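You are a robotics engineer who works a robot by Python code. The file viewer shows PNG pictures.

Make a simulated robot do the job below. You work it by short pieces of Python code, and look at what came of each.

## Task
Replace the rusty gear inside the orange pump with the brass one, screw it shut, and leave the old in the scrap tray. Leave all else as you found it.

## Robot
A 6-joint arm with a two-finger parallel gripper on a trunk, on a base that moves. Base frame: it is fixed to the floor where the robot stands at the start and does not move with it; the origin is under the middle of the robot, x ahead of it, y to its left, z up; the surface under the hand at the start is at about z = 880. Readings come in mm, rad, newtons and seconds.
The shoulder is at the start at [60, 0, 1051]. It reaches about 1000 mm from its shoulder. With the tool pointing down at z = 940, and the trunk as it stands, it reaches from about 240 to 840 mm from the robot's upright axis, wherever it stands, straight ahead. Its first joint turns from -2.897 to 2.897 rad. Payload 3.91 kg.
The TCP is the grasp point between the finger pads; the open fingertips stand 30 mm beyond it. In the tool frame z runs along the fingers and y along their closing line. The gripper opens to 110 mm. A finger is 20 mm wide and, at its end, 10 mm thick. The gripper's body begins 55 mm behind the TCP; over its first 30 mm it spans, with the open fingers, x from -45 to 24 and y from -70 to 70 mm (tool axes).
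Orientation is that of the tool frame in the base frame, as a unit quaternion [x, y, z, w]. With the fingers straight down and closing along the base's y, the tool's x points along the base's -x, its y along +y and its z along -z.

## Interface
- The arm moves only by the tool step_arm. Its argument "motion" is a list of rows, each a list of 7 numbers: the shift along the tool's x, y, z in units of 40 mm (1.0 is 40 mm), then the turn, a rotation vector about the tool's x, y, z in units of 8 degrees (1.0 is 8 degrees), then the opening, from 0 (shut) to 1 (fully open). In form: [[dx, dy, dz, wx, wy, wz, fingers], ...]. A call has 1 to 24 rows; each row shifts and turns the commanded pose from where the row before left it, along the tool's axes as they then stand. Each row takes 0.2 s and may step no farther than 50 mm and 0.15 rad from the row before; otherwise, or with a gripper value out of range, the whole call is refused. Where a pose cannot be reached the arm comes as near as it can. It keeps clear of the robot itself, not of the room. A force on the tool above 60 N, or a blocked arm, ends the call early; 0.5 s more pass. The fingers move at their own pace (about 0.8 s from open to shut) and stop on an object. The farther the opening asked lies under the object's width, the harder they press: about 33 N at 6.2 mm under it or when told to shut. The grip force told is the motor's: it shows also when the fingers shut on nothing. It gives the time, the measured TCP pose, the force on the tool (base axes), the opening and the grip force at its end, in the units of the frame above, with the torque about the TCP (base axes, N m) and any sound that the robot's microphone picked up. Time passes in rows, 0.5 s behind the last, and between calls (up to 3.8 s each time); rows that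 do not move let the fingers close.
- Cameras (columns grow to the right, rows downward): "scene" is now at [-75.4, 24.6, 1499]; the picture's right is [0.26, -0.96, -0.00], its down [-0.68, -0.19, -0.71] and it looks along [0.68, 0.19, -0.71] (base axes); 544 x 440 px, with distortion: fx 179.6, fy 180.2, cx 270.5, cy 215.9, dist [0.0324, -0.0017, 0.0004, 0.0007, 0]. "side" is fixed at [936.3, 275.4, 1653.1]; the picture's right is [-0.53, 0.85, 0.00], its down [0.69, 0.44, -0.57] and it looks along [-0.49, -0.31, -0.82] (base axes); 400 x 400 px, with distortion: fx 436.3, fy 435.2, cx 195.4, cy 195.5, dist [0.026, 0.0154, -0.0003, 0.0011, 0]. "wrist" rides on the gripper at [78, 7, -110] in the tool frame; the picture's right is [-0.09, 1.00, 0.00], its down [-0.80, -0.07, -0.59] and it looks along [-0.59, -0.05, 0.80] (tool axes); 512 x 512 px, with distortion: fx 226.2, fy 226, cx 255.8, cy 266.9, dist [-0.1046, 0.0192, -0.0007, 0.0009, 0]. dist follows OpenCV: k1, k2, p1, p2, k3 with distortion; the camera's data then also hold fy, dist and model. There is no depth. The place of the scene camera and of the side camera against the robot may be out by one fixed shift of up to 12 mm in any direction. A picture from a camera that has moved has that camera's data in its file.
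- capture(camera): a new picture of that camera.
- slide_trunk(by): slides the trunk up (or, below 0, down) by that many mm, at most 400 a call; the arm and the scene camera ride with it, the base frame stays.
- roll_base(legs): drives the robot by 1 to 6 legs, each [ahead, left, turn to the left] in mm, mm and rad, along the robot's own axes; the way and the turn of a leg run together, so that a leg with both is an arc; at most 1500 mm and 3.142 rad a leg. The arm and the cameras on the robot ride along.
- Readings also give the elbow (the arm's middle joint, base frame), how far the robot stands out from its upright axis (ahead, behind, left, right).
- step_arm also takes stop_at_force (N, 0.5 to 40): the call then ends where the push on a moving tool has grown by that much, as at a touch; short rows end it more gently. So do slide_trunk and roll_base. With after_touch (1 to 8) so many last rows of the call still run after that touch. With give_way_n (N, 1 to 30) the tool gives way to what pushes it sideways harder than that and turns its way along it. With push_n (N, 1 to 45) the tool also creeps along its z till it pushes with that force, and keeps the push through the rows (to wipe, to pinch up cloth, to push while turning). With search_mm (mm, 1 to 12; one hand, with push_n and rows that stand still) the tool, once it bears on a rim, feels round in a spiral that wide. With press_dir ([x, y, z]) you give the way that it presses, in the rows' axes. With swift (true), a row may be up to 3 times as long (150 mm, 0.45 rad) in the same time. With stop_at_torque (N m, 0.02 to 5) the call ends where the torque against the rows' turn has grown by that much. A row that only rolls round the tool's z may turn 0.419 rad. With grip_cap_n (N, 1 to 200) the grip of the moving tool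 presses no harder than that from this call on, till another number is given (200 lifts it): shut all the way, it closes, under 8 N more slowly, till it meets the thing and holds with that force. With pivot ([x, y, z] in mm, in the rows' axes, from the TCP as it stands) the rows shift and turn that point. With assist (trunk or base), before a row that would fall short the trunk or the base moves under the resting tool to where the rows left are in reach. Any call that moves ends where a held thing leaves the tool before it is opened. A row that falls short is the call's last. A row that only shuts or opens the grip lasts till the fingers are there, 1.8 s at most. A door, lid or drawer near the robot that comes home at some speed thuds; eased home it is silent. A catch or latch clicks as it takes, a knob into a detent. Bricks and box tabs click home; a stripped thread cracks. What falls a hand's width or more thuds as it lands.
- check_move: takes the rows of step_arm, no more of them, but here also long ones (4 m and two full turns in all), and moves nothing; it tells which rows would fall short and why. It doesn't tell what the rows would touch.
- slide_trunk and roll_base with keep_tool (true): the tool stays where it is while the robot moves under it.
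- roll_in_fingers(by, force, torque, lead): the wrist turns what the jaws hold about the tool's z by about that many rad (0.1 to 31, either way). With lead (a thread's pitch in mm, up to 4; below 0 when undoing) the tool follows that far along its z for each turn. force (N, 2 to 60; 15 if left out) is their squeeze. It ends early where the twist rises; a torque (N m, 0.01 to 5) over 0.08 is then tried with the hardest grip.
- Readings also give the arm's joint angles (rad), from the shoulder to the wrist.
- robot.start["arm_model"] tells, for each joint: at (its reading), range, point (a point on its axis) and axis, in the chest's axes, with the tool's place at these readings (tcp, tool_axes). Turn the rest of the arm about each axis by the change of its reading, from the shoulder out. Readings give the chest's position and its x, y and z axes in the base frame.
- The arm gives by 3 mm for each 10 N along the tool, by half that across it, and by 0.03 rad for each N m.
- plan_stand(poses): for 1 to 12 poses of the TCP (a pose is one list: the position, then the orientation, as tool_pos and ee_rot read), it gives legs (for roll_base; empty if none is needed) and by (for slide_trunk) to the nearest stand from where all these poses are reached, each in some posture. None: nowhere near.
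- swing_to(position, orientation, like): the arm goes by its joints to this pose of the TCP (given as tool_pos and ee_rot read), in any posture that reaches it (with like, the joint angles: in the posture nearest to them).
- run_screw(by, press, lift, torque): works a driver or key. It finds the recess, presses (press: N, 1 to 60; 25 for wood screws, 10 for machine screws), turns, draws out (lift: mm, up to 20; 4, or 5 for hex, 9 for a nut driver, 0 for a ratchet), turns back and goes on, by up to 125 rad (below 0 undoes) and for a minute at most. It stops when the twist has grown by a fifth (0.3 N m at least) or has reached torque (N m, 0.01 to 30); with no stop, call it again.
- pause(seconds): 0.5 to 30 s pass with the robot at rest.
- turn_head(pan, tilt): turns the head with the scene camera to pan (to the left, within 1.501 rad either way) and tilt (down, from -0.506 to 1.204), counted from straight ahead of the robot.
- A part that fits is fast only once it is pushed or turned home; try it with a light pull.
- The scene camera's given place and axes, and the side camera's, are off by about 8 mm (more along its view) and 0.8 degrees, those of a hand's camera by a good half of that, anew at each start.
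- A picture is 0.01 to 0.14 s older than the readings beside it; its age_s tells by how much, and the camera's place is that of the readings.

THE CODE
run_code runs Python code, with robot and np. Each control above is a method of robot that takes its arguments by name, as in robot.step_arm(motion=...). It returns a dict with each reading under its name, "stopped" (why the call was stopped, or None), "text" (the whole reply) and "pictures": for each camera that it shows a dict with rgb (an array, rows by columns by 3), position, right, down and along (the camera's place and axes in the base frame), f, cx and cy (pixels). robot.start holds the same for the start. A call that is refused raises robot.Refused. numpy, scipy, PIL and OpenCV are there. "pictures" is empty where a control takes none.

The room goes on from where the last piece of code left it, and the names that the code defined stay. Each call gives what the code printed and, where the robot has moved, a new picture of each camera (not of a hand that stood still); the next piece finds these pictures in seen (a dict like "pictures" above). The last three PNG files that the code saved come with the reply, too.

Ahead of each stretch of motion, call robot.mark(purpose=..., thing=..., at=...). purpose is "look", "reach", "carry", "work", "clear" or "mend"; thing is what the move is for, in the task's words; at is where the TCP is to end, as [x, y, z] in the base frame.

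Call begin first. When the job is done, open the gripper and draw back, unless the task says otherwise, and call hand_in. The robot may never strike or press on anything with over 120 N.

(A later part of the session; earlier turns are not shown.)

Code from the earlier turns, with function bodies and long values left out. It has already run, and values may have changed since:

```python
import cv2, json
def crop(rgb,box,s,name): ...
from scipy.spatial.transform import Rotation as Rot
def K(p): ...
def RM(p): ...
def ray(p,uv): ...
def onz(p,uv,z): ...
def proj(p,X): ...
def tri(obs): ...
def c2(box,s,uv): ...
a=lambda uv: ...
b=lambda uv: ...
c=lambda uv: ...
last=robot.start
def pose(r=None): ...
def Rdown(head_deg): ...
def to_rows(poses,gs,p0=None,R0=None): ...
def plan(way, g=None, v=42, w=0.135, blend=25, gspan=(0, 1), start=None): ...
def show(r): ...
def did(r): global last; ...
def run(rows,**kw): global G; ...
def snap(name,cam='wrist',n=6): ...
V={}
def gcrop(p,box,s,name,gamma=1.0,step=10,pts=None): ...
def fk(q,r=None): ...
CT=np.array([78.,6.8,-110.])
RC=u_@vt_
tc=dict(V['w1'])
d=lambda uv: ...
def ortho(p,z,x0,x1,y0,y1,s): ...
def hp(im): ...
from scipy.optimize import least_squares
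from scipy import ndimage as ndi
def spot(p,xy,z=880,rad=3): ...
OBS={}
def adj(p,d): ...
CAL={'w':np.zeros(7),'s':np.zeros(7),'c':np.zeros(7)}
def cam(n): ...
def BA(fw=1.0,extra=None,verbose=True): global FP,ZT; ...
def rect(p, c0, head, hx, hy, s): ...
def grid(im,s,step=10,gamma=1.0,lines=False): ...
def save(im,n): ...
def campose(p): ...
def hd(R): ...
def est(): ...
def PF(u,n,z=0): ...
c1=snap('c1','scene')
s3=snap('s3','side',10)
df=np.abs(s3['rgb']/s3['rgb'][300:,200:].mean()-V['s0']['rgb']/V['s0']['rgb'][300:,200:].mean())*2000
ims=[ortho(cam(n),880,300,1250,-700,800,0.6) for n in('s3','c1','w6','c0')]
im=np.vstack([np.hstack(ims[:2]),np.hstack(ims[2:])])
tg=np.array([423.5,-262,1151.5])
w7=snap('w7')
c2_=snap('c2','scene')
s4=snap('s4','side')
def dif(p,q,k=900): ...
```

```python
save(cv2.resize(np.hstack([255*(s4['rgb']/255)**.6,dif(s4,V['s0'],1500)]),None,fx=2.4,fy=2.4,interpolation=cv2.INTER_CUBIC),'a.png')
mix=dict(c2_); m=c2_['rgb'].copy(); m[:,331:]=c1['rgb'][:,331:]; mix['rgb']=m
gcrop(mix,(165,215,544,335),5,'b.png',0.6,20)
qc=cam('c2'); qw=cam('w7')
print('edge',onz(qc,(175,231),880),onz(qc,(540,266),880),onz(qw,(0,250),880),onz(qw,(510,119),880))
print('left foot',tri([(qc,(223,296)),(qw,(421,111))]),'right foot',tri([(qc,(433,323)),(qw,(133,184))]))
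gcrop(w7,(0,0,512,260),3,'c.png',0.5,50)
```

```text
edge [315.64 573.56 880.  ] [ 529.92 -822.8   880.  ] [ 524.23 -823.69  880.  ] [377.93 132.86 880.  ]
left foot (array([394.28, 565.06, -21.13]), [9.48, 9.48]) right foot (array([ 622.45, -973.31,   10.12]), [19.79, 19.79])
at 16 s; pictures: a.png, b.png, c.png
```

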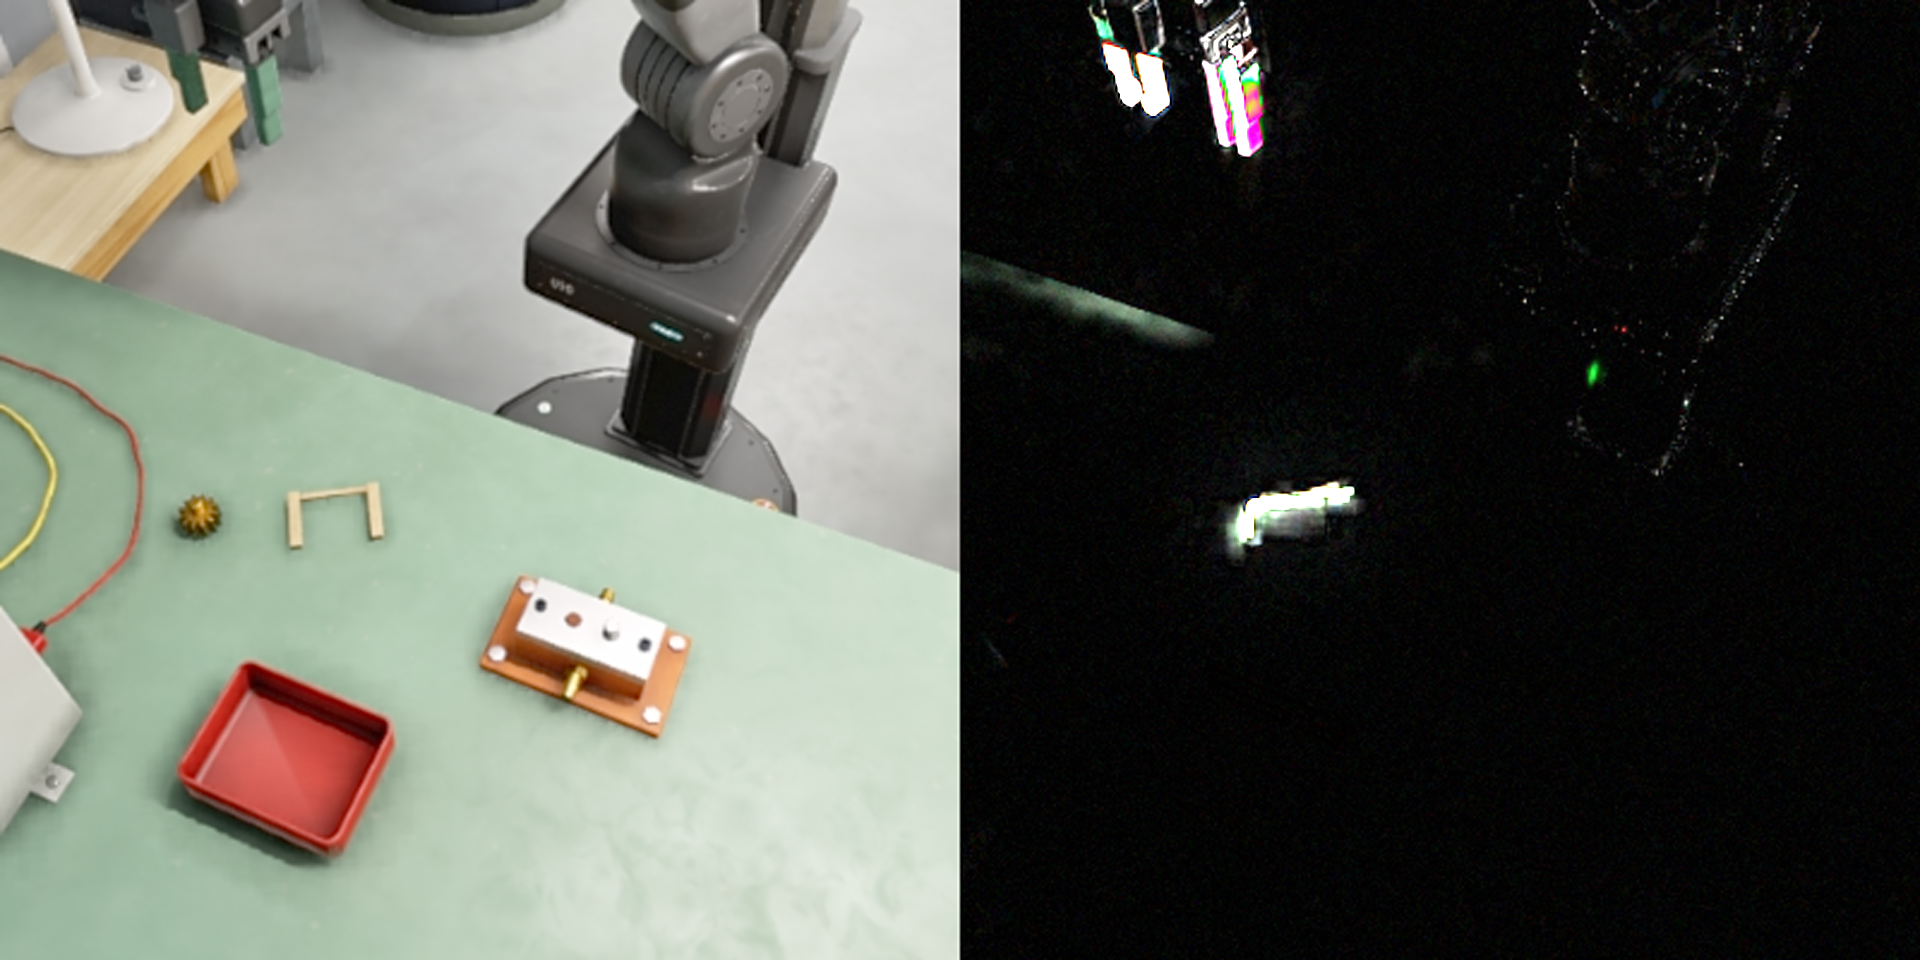

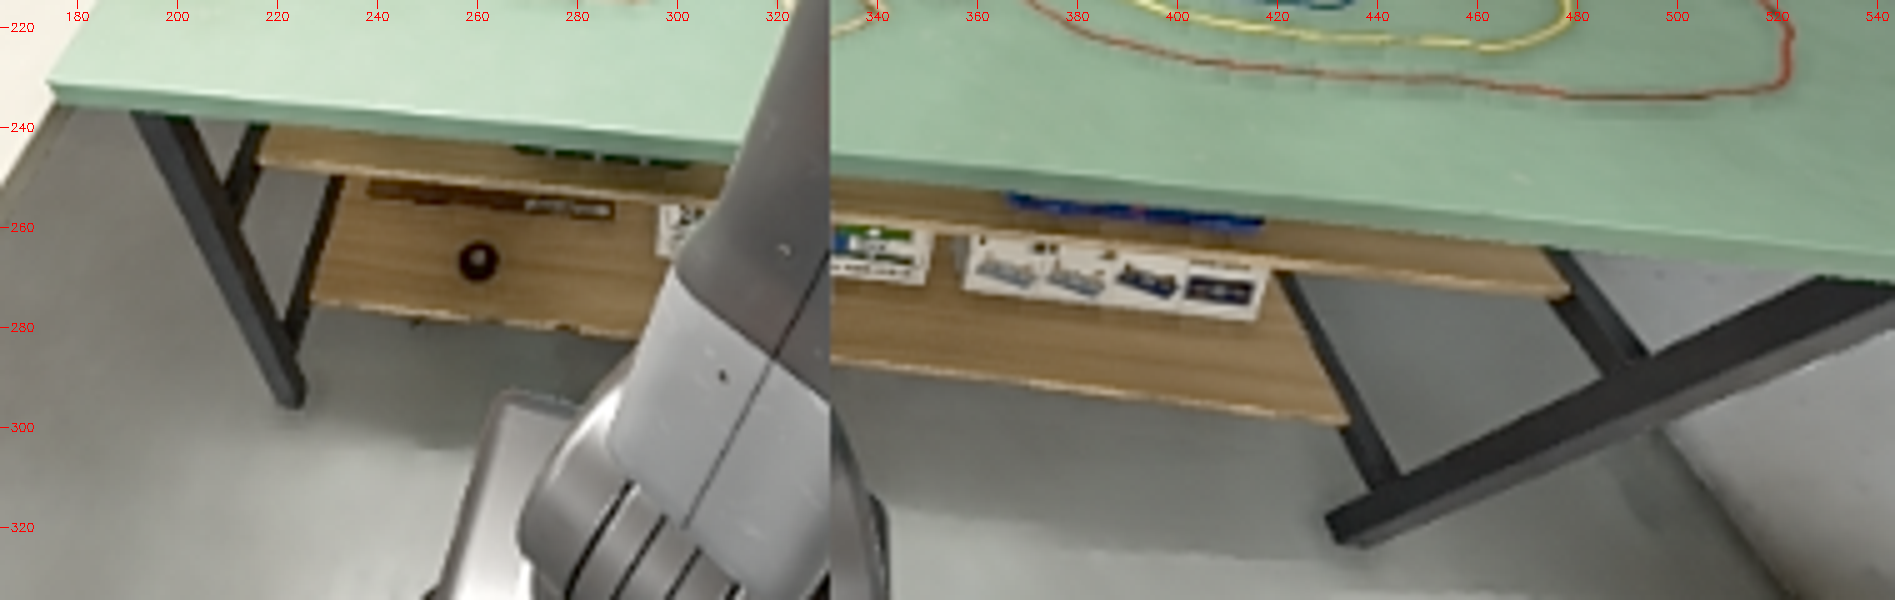

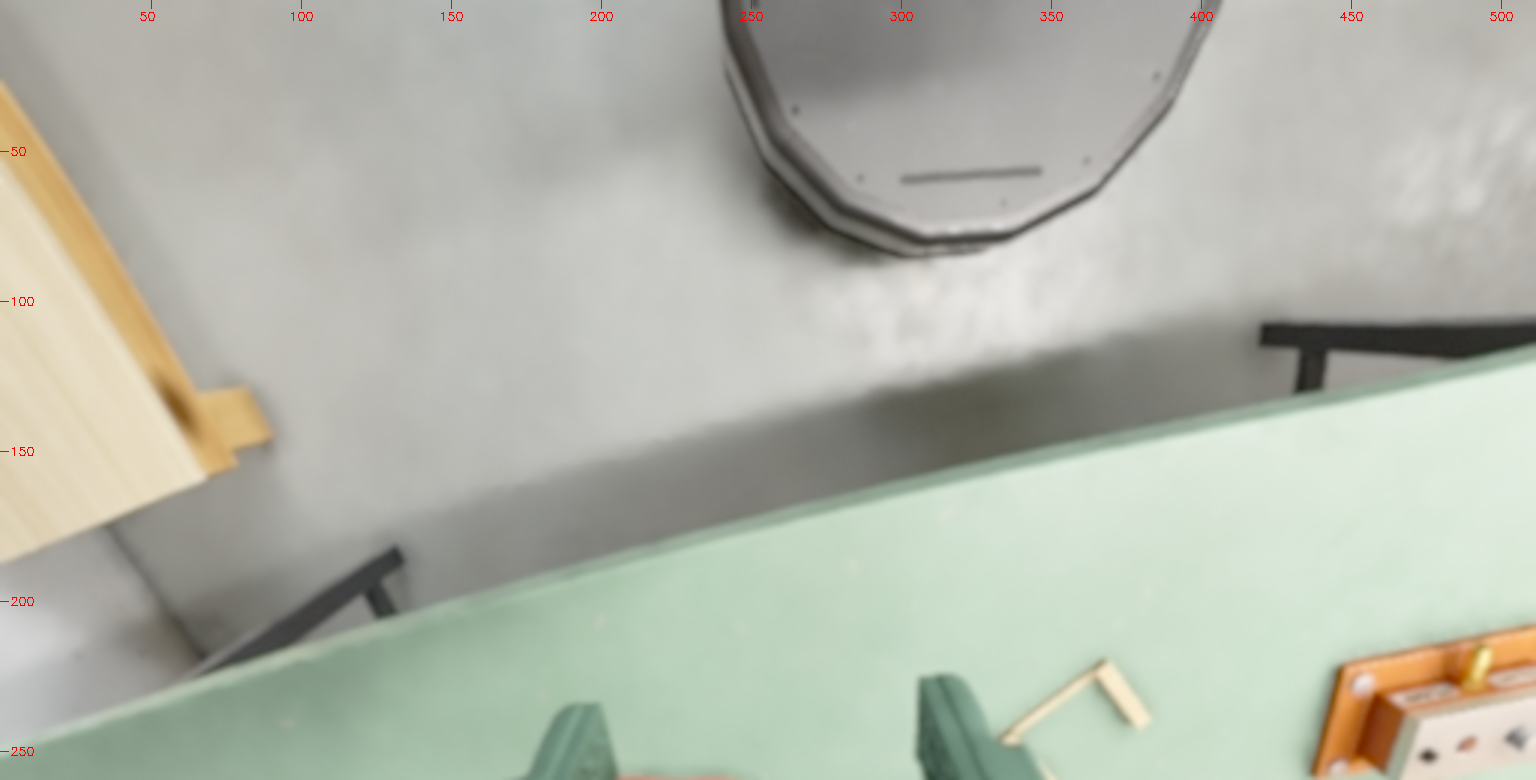

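```python
def Rlook(head,tilt):
    # fingers tilted from straight down toward this heading, camera below/behind
    return Rdown(head+180)*Rot.from_rotvec([0,-np.radians(tilt),0])
print(Rlook(55,35).as_matrix()[:,2], proj(qc,[[565,60,0],[600,60,550]]))
tg=np.array([270,-420,720.])
rows=plan([(np.array([275,-440,1050.]),Rlook(30,15)),(tg,Rlook(55,35))],g=1,start=est(),blend=70)
ck=robot.check_move(motion=rows)['text']; print(len(rows),ck)
if 'every row is in reach' in ck:
    robot.mark(purpose='mend',thing='hex key',at=tg.tolist())
    r=run(rows)
    w8=snap('w8',n=10); c3=snap('c3','scene',10)
    gcrop(w8,(0,0,512,340),3,'a.png',0.6,50); gcrop(c3,(165,150,444,335),6,'b.png',0.6,20)
```

```text
[ 0.33  0.47 -0.82] [[286.86 289.78]
 [293.39 247.79]]
15 every row is in reach
t 19.5 pos [ 269.  -416.3  719.7] head -124.9 z [0.334, 0.466, -0.819] F [0.1, 0.8, 0.4] M [0.01, 0.06, 0.01] gap 108.3 grip 0.0 q [1.201, 1.25, 0.0, 1.286, 0.583, 1.052, -2.573] stopped None
   > joints allow a turn about the tool's z of: [5.585, -0.349]
at 20 s; pictures: scene, wrist, side, a.png, b.png
```

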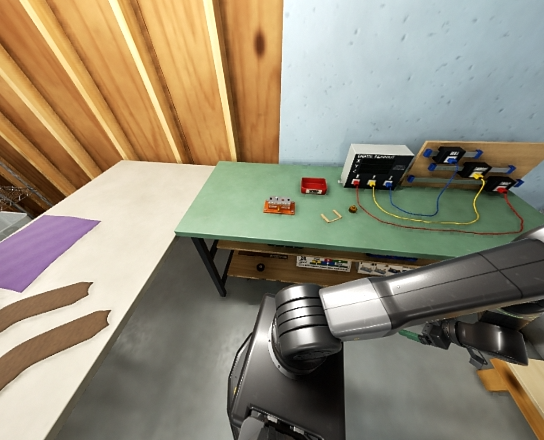

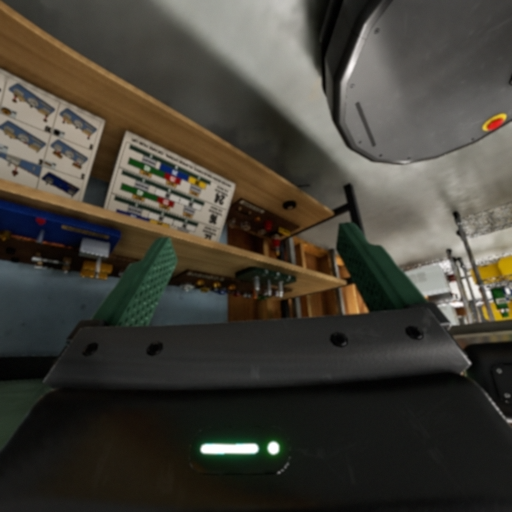

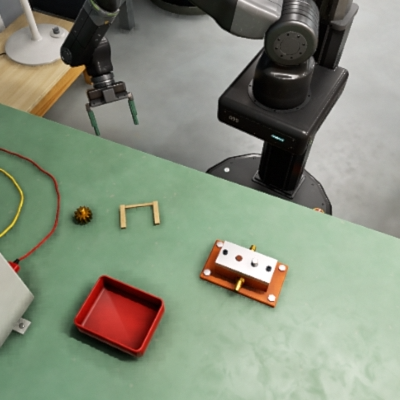

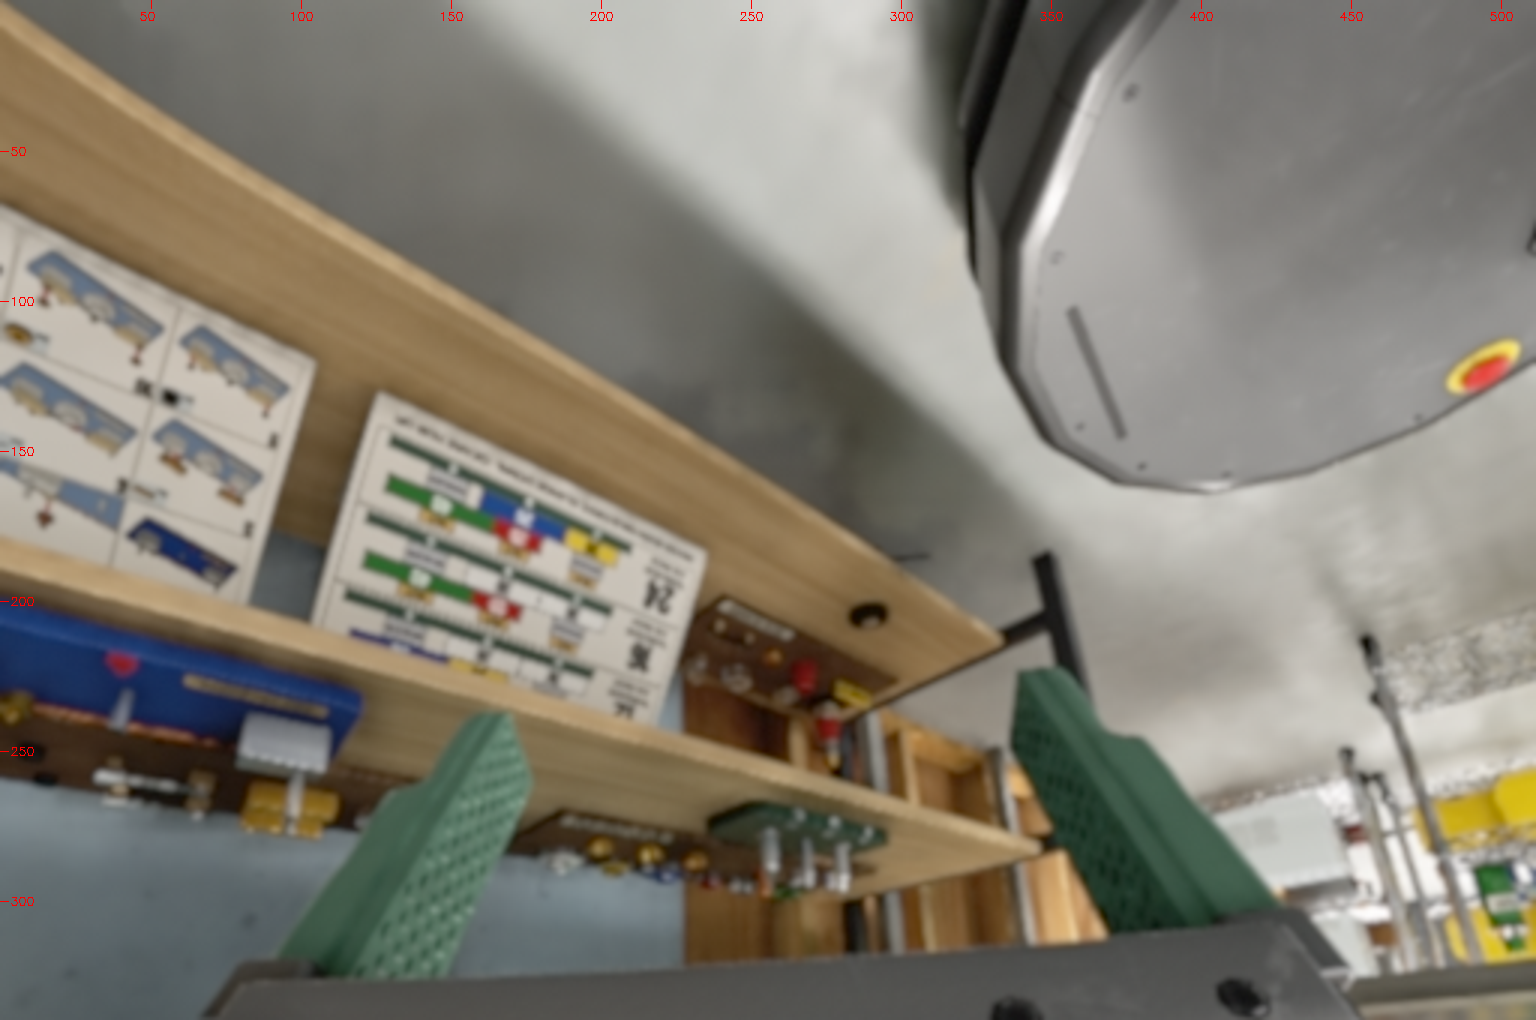

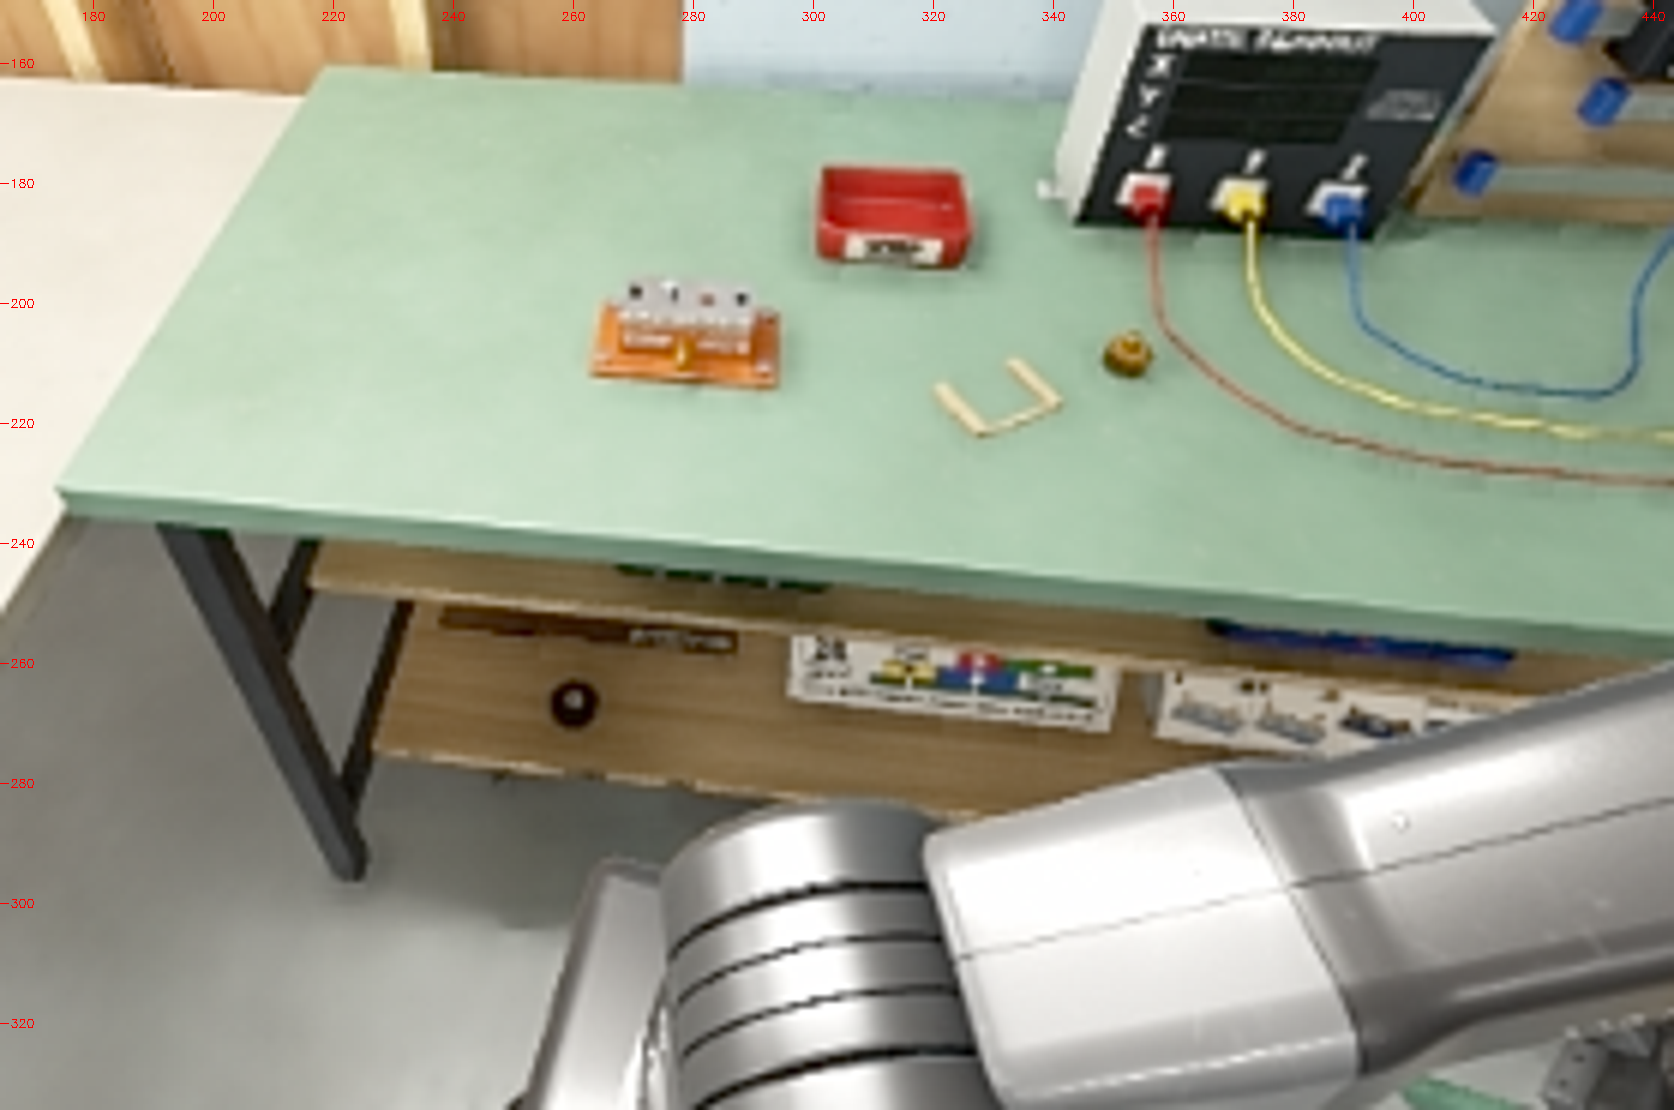

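```python
q8=cam('w8'); qc=cam('c3')
print('key',onz(q8,(309,185),2),onz(q8,(297,185.5),2),onz(qc,(247,279.5),2),tri([(q8,(309,185)),(qc,(247,279.5))]))
print('lower shelf corner',tri([(q8,(334,213)),(qc,(226.5,274))]))
print('upper shelf corner',tri([(q8,(346,283)),(qc,(215.5,246.5))]))
print('foot',tri([(q8,(347,184.5)),(qc,(223,296))]),onz(q8,(347,184.5),0))
gcrop(w8,(270,160,370,230),12,'a.png',0.6,10)
print(np.abs(c3['rgb']-V['c0']['rgb'])[275:284,243:253,1].round())
print(last['text'])
for z in(20,40,80,120):
  for t in(0,30,45):
    try:
        rr=robot.plan_stand(poses=[[600,390,z,*Rlook(9,t).as_quat()]]); print(z,t,rr['text'])
    except Exception as e: print(z,t,e)
```

```text
key [553.39 430.75   2.  ] [603.17 392.59   2.  ] [560.09 411.36   2.  ] (array([547.14, 405.6 ,  23.45]), [3.54, 3.54])
lower shelf corner (array([493.75, 548.66, 145.24]), [5.32, 5.32])
upper shelf corner (array([497.32, 557.53, 517.12]), [1.73, 1.73])
foot (array([386.12, 549.53,   7.06]), [7.53, 7.53]) [395.77 562.99   0.  ]
[[ 1.  0.  0.  1.  1.  1.  1.  0.  2.  1.]
 [15. 11.  8.  6.  6.  0.  9.  2.  1.  2.]
 [10. 14. 10. 18. 19.  4.  3.  1.  4. 10.]
 [ 1.  1.  3.  5.  7. 13. 15.  4.  2.  4.]
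 [ 1.  2.  2.  4. 20. 25.  9.  8.  5.  2.]
 [ 0.  1.  1.  3. 16.  6.  1.  7.  3.  0.]
 [ 1.  1.  3.  4.  5.  2.  4.  5.  2.  1.]
 [ 0.  0.  1.  3.  3.  2.  2.  3.  0.  1.]
 [ 1.  1.  1.  1.  1.  2.  1.  1.  0.  1.]]
time: 19.5
tool_pos: [269.0, -416.3, 719.7]
ee_rot: [-0.44, 0.846, 0.136, 0.268]
contact_force: [0.1, 0.8, 0.4]
moment: [0.01, 0.06, 0.01]
finger_gap: 108.3
grasp_force: 0.0
joint angles: [1.201, 1.25, 0.0, 1.286, 0.583, 1.052, -2.573]
elbow: [202.0, -366.9, 1236.1]
joints allow a turn about the tool's z of: [5.585, -0.349]
trunk travel left (down, up): [-466.0, 74.0]
robot x, y, heading: [-1.0, -2.4, 0.001]
stands out: [335.0, 280.0, 280.0, 571.0]
chest position: [0.2, -2.9, 1051.0]
chest axes: [[1.0, 0.0, -0.0003], [0.0, 1.0, 0.0021], [0.0003, -0.0021, 1.0]]
head pan, tilt: [0.267, 0.787]
20 0 legs: [[150.0, 150.0, 0.0]]
by: -400.0
20 30 legs: [[150.0, 75.0, 0.0]]
by: -400.0
20 45 legs: [[150.0, 75.0, 0.0]]
by: -400.0
40 0 legs: [[150.0, 150.0, 0.0]]
by: -400.0
40 30 legs: [[75.0, 75.0, 0.0]]
by: -400.0
40 45 legs: [[75.0, 75.0, 0.0]]
by: -400.0
80 0 legs: [[150.0, 75.0, 0.0]]
by: -400.0
80 30 legs: [[75.0, 75.0, 0.0]]
by: -400.0
80 45 legs: [[75.0, 75.0, 0.0]]
by: -400.0
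120 0 legs: [[150.0, 150.0, 0.0]]
by: -300.0
120 30 legs: [[75.0, 0.0, 0.0]]
by: -400.0
120 45 legs: [[75.0, 0.0, 0.0]]
by: -400.0
at 20 s; pictures: scene, wrist, side, a.png
```

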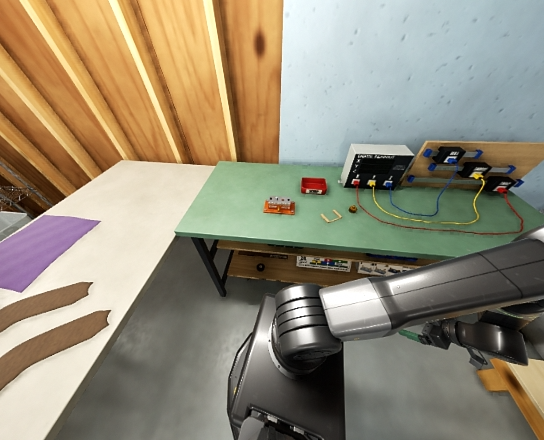

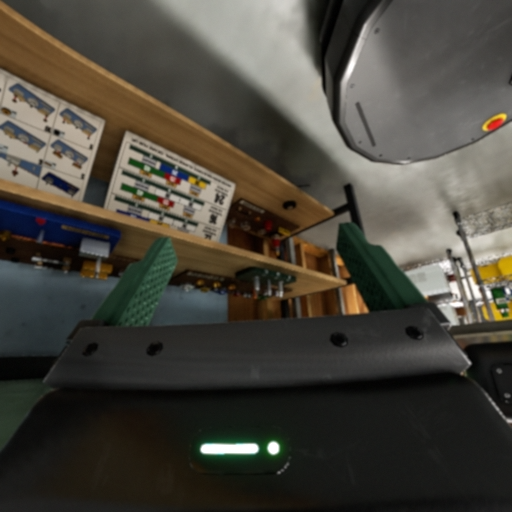

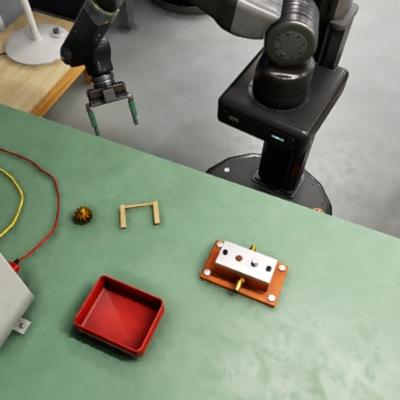

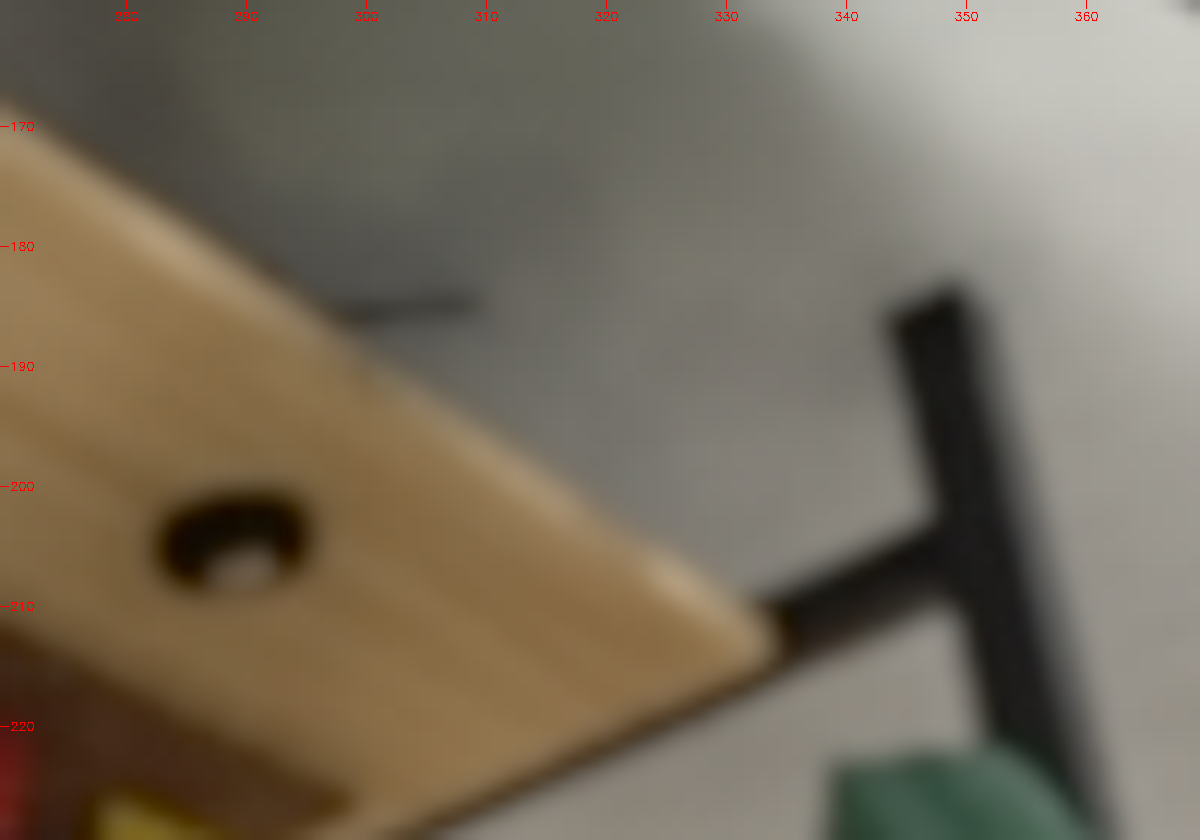

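```python
def edgefit(p,A,B,w=3.0,ch=0,lin=2.2):
    # sub-pixel straight edge between picture points A,B; returns points on it
    g=(np.asarray(p['rgb'],float)[...,ch]/255)**lin
    A=np.array(A,float);B=np.array(B,float);t=(B-A)/np.linalg.norm(B-A);n=np.array([-t[1],t[0]]);out=[]
    ss=np.linspace(-w,w,int(w*8)+1)
    for f in np.linspace(0,1,max(4,int(np.linalg.norm(B-A)))):
        c0=A+f*(B-A)
        for it in range(3):
            pts=c0+ss[:,None]*n; pr=ndi.map_coordinates(g,[pts[:,1],pts[:,0]],order=1); gr=np.gradient(pr); gr*=np.sign(pr[-1]-pr[0]); gr=np.clip(gr-0.25*gr.max(),0,None)
            c0=c0+n*(gr@ss)/gr.sum()
        out.append(c0)
    return np.array(out)
def nrm(p,pts): return cv2.undistortPointsIter(np.array(pts,float)[None],K(p),np.array(p['dist'],float),None,None,(3,100,1e-9)).reshape(-1,2)
FE=[]  # (gap, side, kind, points)
for v,g,sy,kind,A,B in [('w0',110.1,-1,'x',(169.3,241),(174.8,257)),('w0',110.1,1,'x',(340,227),(338.6,240)),
 ('w7',66.1,-1,'x',(201.6,238),(205.5,254)),('w7',66.1,1,'x',(305.8,230),(305.2,247)),
 ('w1',43.4,-1,'x',(217.5,236),(218.3,239.5)),('w1',43.4,-1,'x',(220.3,250),(221.2,255)),('w1',43.4,1,'x',(288,231),(287.7,249)),
 ('w2',18.3,-1,'x',(236.8,238),(239,253)),
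 ('w0',110.1,-1,'y',(161,236.8),(165,236.6)),('w0',110.1,1,'y',(343,222.4),(347,222)),('w1',43.4,-1,'y',(209,233.3),(214,233)),('w1',43.4,1,'y',(291,226.6),(295,226)),('w6',0,1,'y',(247,229),(258,228))]:
    FE.append((g,sy,kind,edgefit(V[v],A,B)))
def fe_res(dw,fp):
    q=adj(tc,dw); M=RM(q); out=[]
    for g,sy,kind,pts in FE:
        P0=np.array([10+fp[0],sy*(g/2+fp[1]),30+fp[2]]); D=np.array([1.,0,0]) if kind=='x' else np.array([0,1.,0])
        l=np.cross(M@(P0-q['position']),M@D); l/=np.linalg.norm(l[:2]); e=(np.c_[nrm(q,pts),np.ones(len(pts))]@l)*226
        out+= [e[:len(e)//2].mean(),e[len(e)//2:].mean()]
    return np.array(out)
def f_(x):
    dw=CAL['w'].copy(); dw[:3]=x[:3]; return fe_res(dw,[0,x[3],0])
s=least_squares(f_,[*CAL['w'][:3],0.5]); print(s.x,s.fun); dw=CAL['w'].copy(); dw[:3]=s.x[:3]
print('cam in tool',adj(tc,dw)['position'],'before',adj(tc,CAL['w'])['position'])
ims=[ortho(cam(n),880.3,450,720,-230,270,1.8) for n in('w2','w3','w6','s4')]
save(np.vstack([np.hstack([hp(i) for i in ims[:2]]),np.hstack([hp(i) for i in ims[2:]])]),'a.png')
```

```text
[ 0.99 -4.17 10.05  0.46] [ 0.17  0.15 -0.    0.06 -0.15 -0.13  0.14  0.22 -0.04  0.06 -0.08 -0.03 -0.12 -0.29  0.06  0.   -0.2  -0.05  0.1  -0.25 -0.03  0.22 -0.08 -0.29
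 -0.15  0.74]
cam in tool [ 75.32   7.55 -99.44] before [  75.65    7.54 -100.66]
at 20 s; pictures: a.png
```

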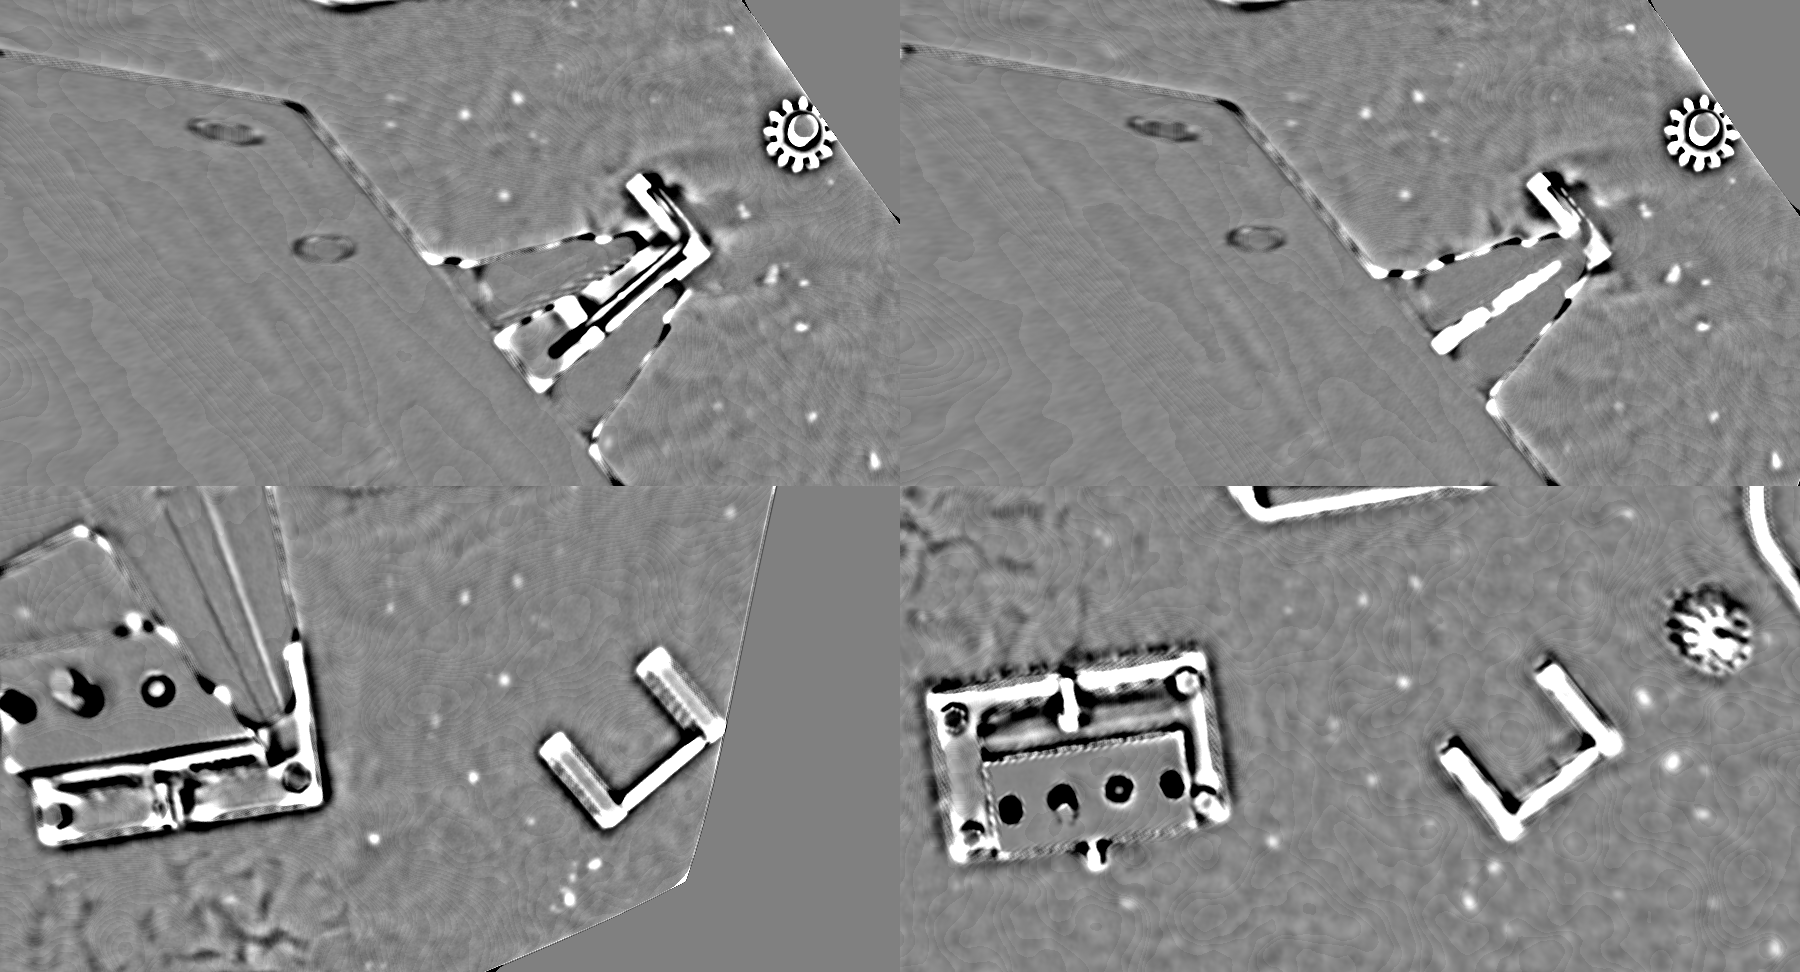

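```python
def fuse(n):
    # mean of the camera's and the tool's pose readings
    p=V[n]
    if p.get('fused'): return
    a_,Ra=campose(p); t=(a_+p['tp'])/2; R=Rot.concatenate([Ra,p['tR']]).mean()
    p['position']=t+R.apply(CT); p['right'],p['down'],p['along']=RC@R.as_matrix().T; p['fused']=True
T_={'w2':dict(a=(744,211),b=(772,274),c=(802,327),f=(812,416),g=(874,461),i=(517,98),j=(465,114),k=(504,195),l=(728,29),n=(390,124)),
'w3':dict(a=(746,211),b=(773,273),c=(803,326),f=(814,415),g=(876,461),i=(518,97),j=(466,113),k=(505,194),l=(730,28),n=(390,124)),
'w6':dict(i=(517,95),j=(465,111),k=(504,194),l=(730,26),n=(390,122),o=(473,291),p=(374,353),d=(594,378),e=(570,413)),
's0':dict(o=(473,292),p=(373,356))}
for v,dd in T_.items():
    for n,(u_,v_) in dd.items(): OBS.setdefault('T'+n,{})[v]=spot(cam(v),(720-v_/1.8,270-u_/1.8),880.3)
OBS['kshort']['w2']=(197.6,206.2); OBS['L0o'].update(w2=(271.7,197.7),w3=(273,207.2)); OBS['L1o'].update(w2=(184.3,205.6),w3=(183.2,216.3)); OBS['L1i'].update(w2=(187.4,219.8),w3=(186.5,230.2))
for n in V:
    if n[0]=='w': fuse(n)
gcrop(V['w6'],(0,80,120,195),9,'a.png',1.0,5)
gcrop(V['w6'],(240,170,395,305),8,'b.png',1.3,5)
gcrop(V['s4'],(192,232,296,314),11,'c.png',1.0,5)
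```

```text
at 20 s; pictures: a.png, b.png, c.png
```

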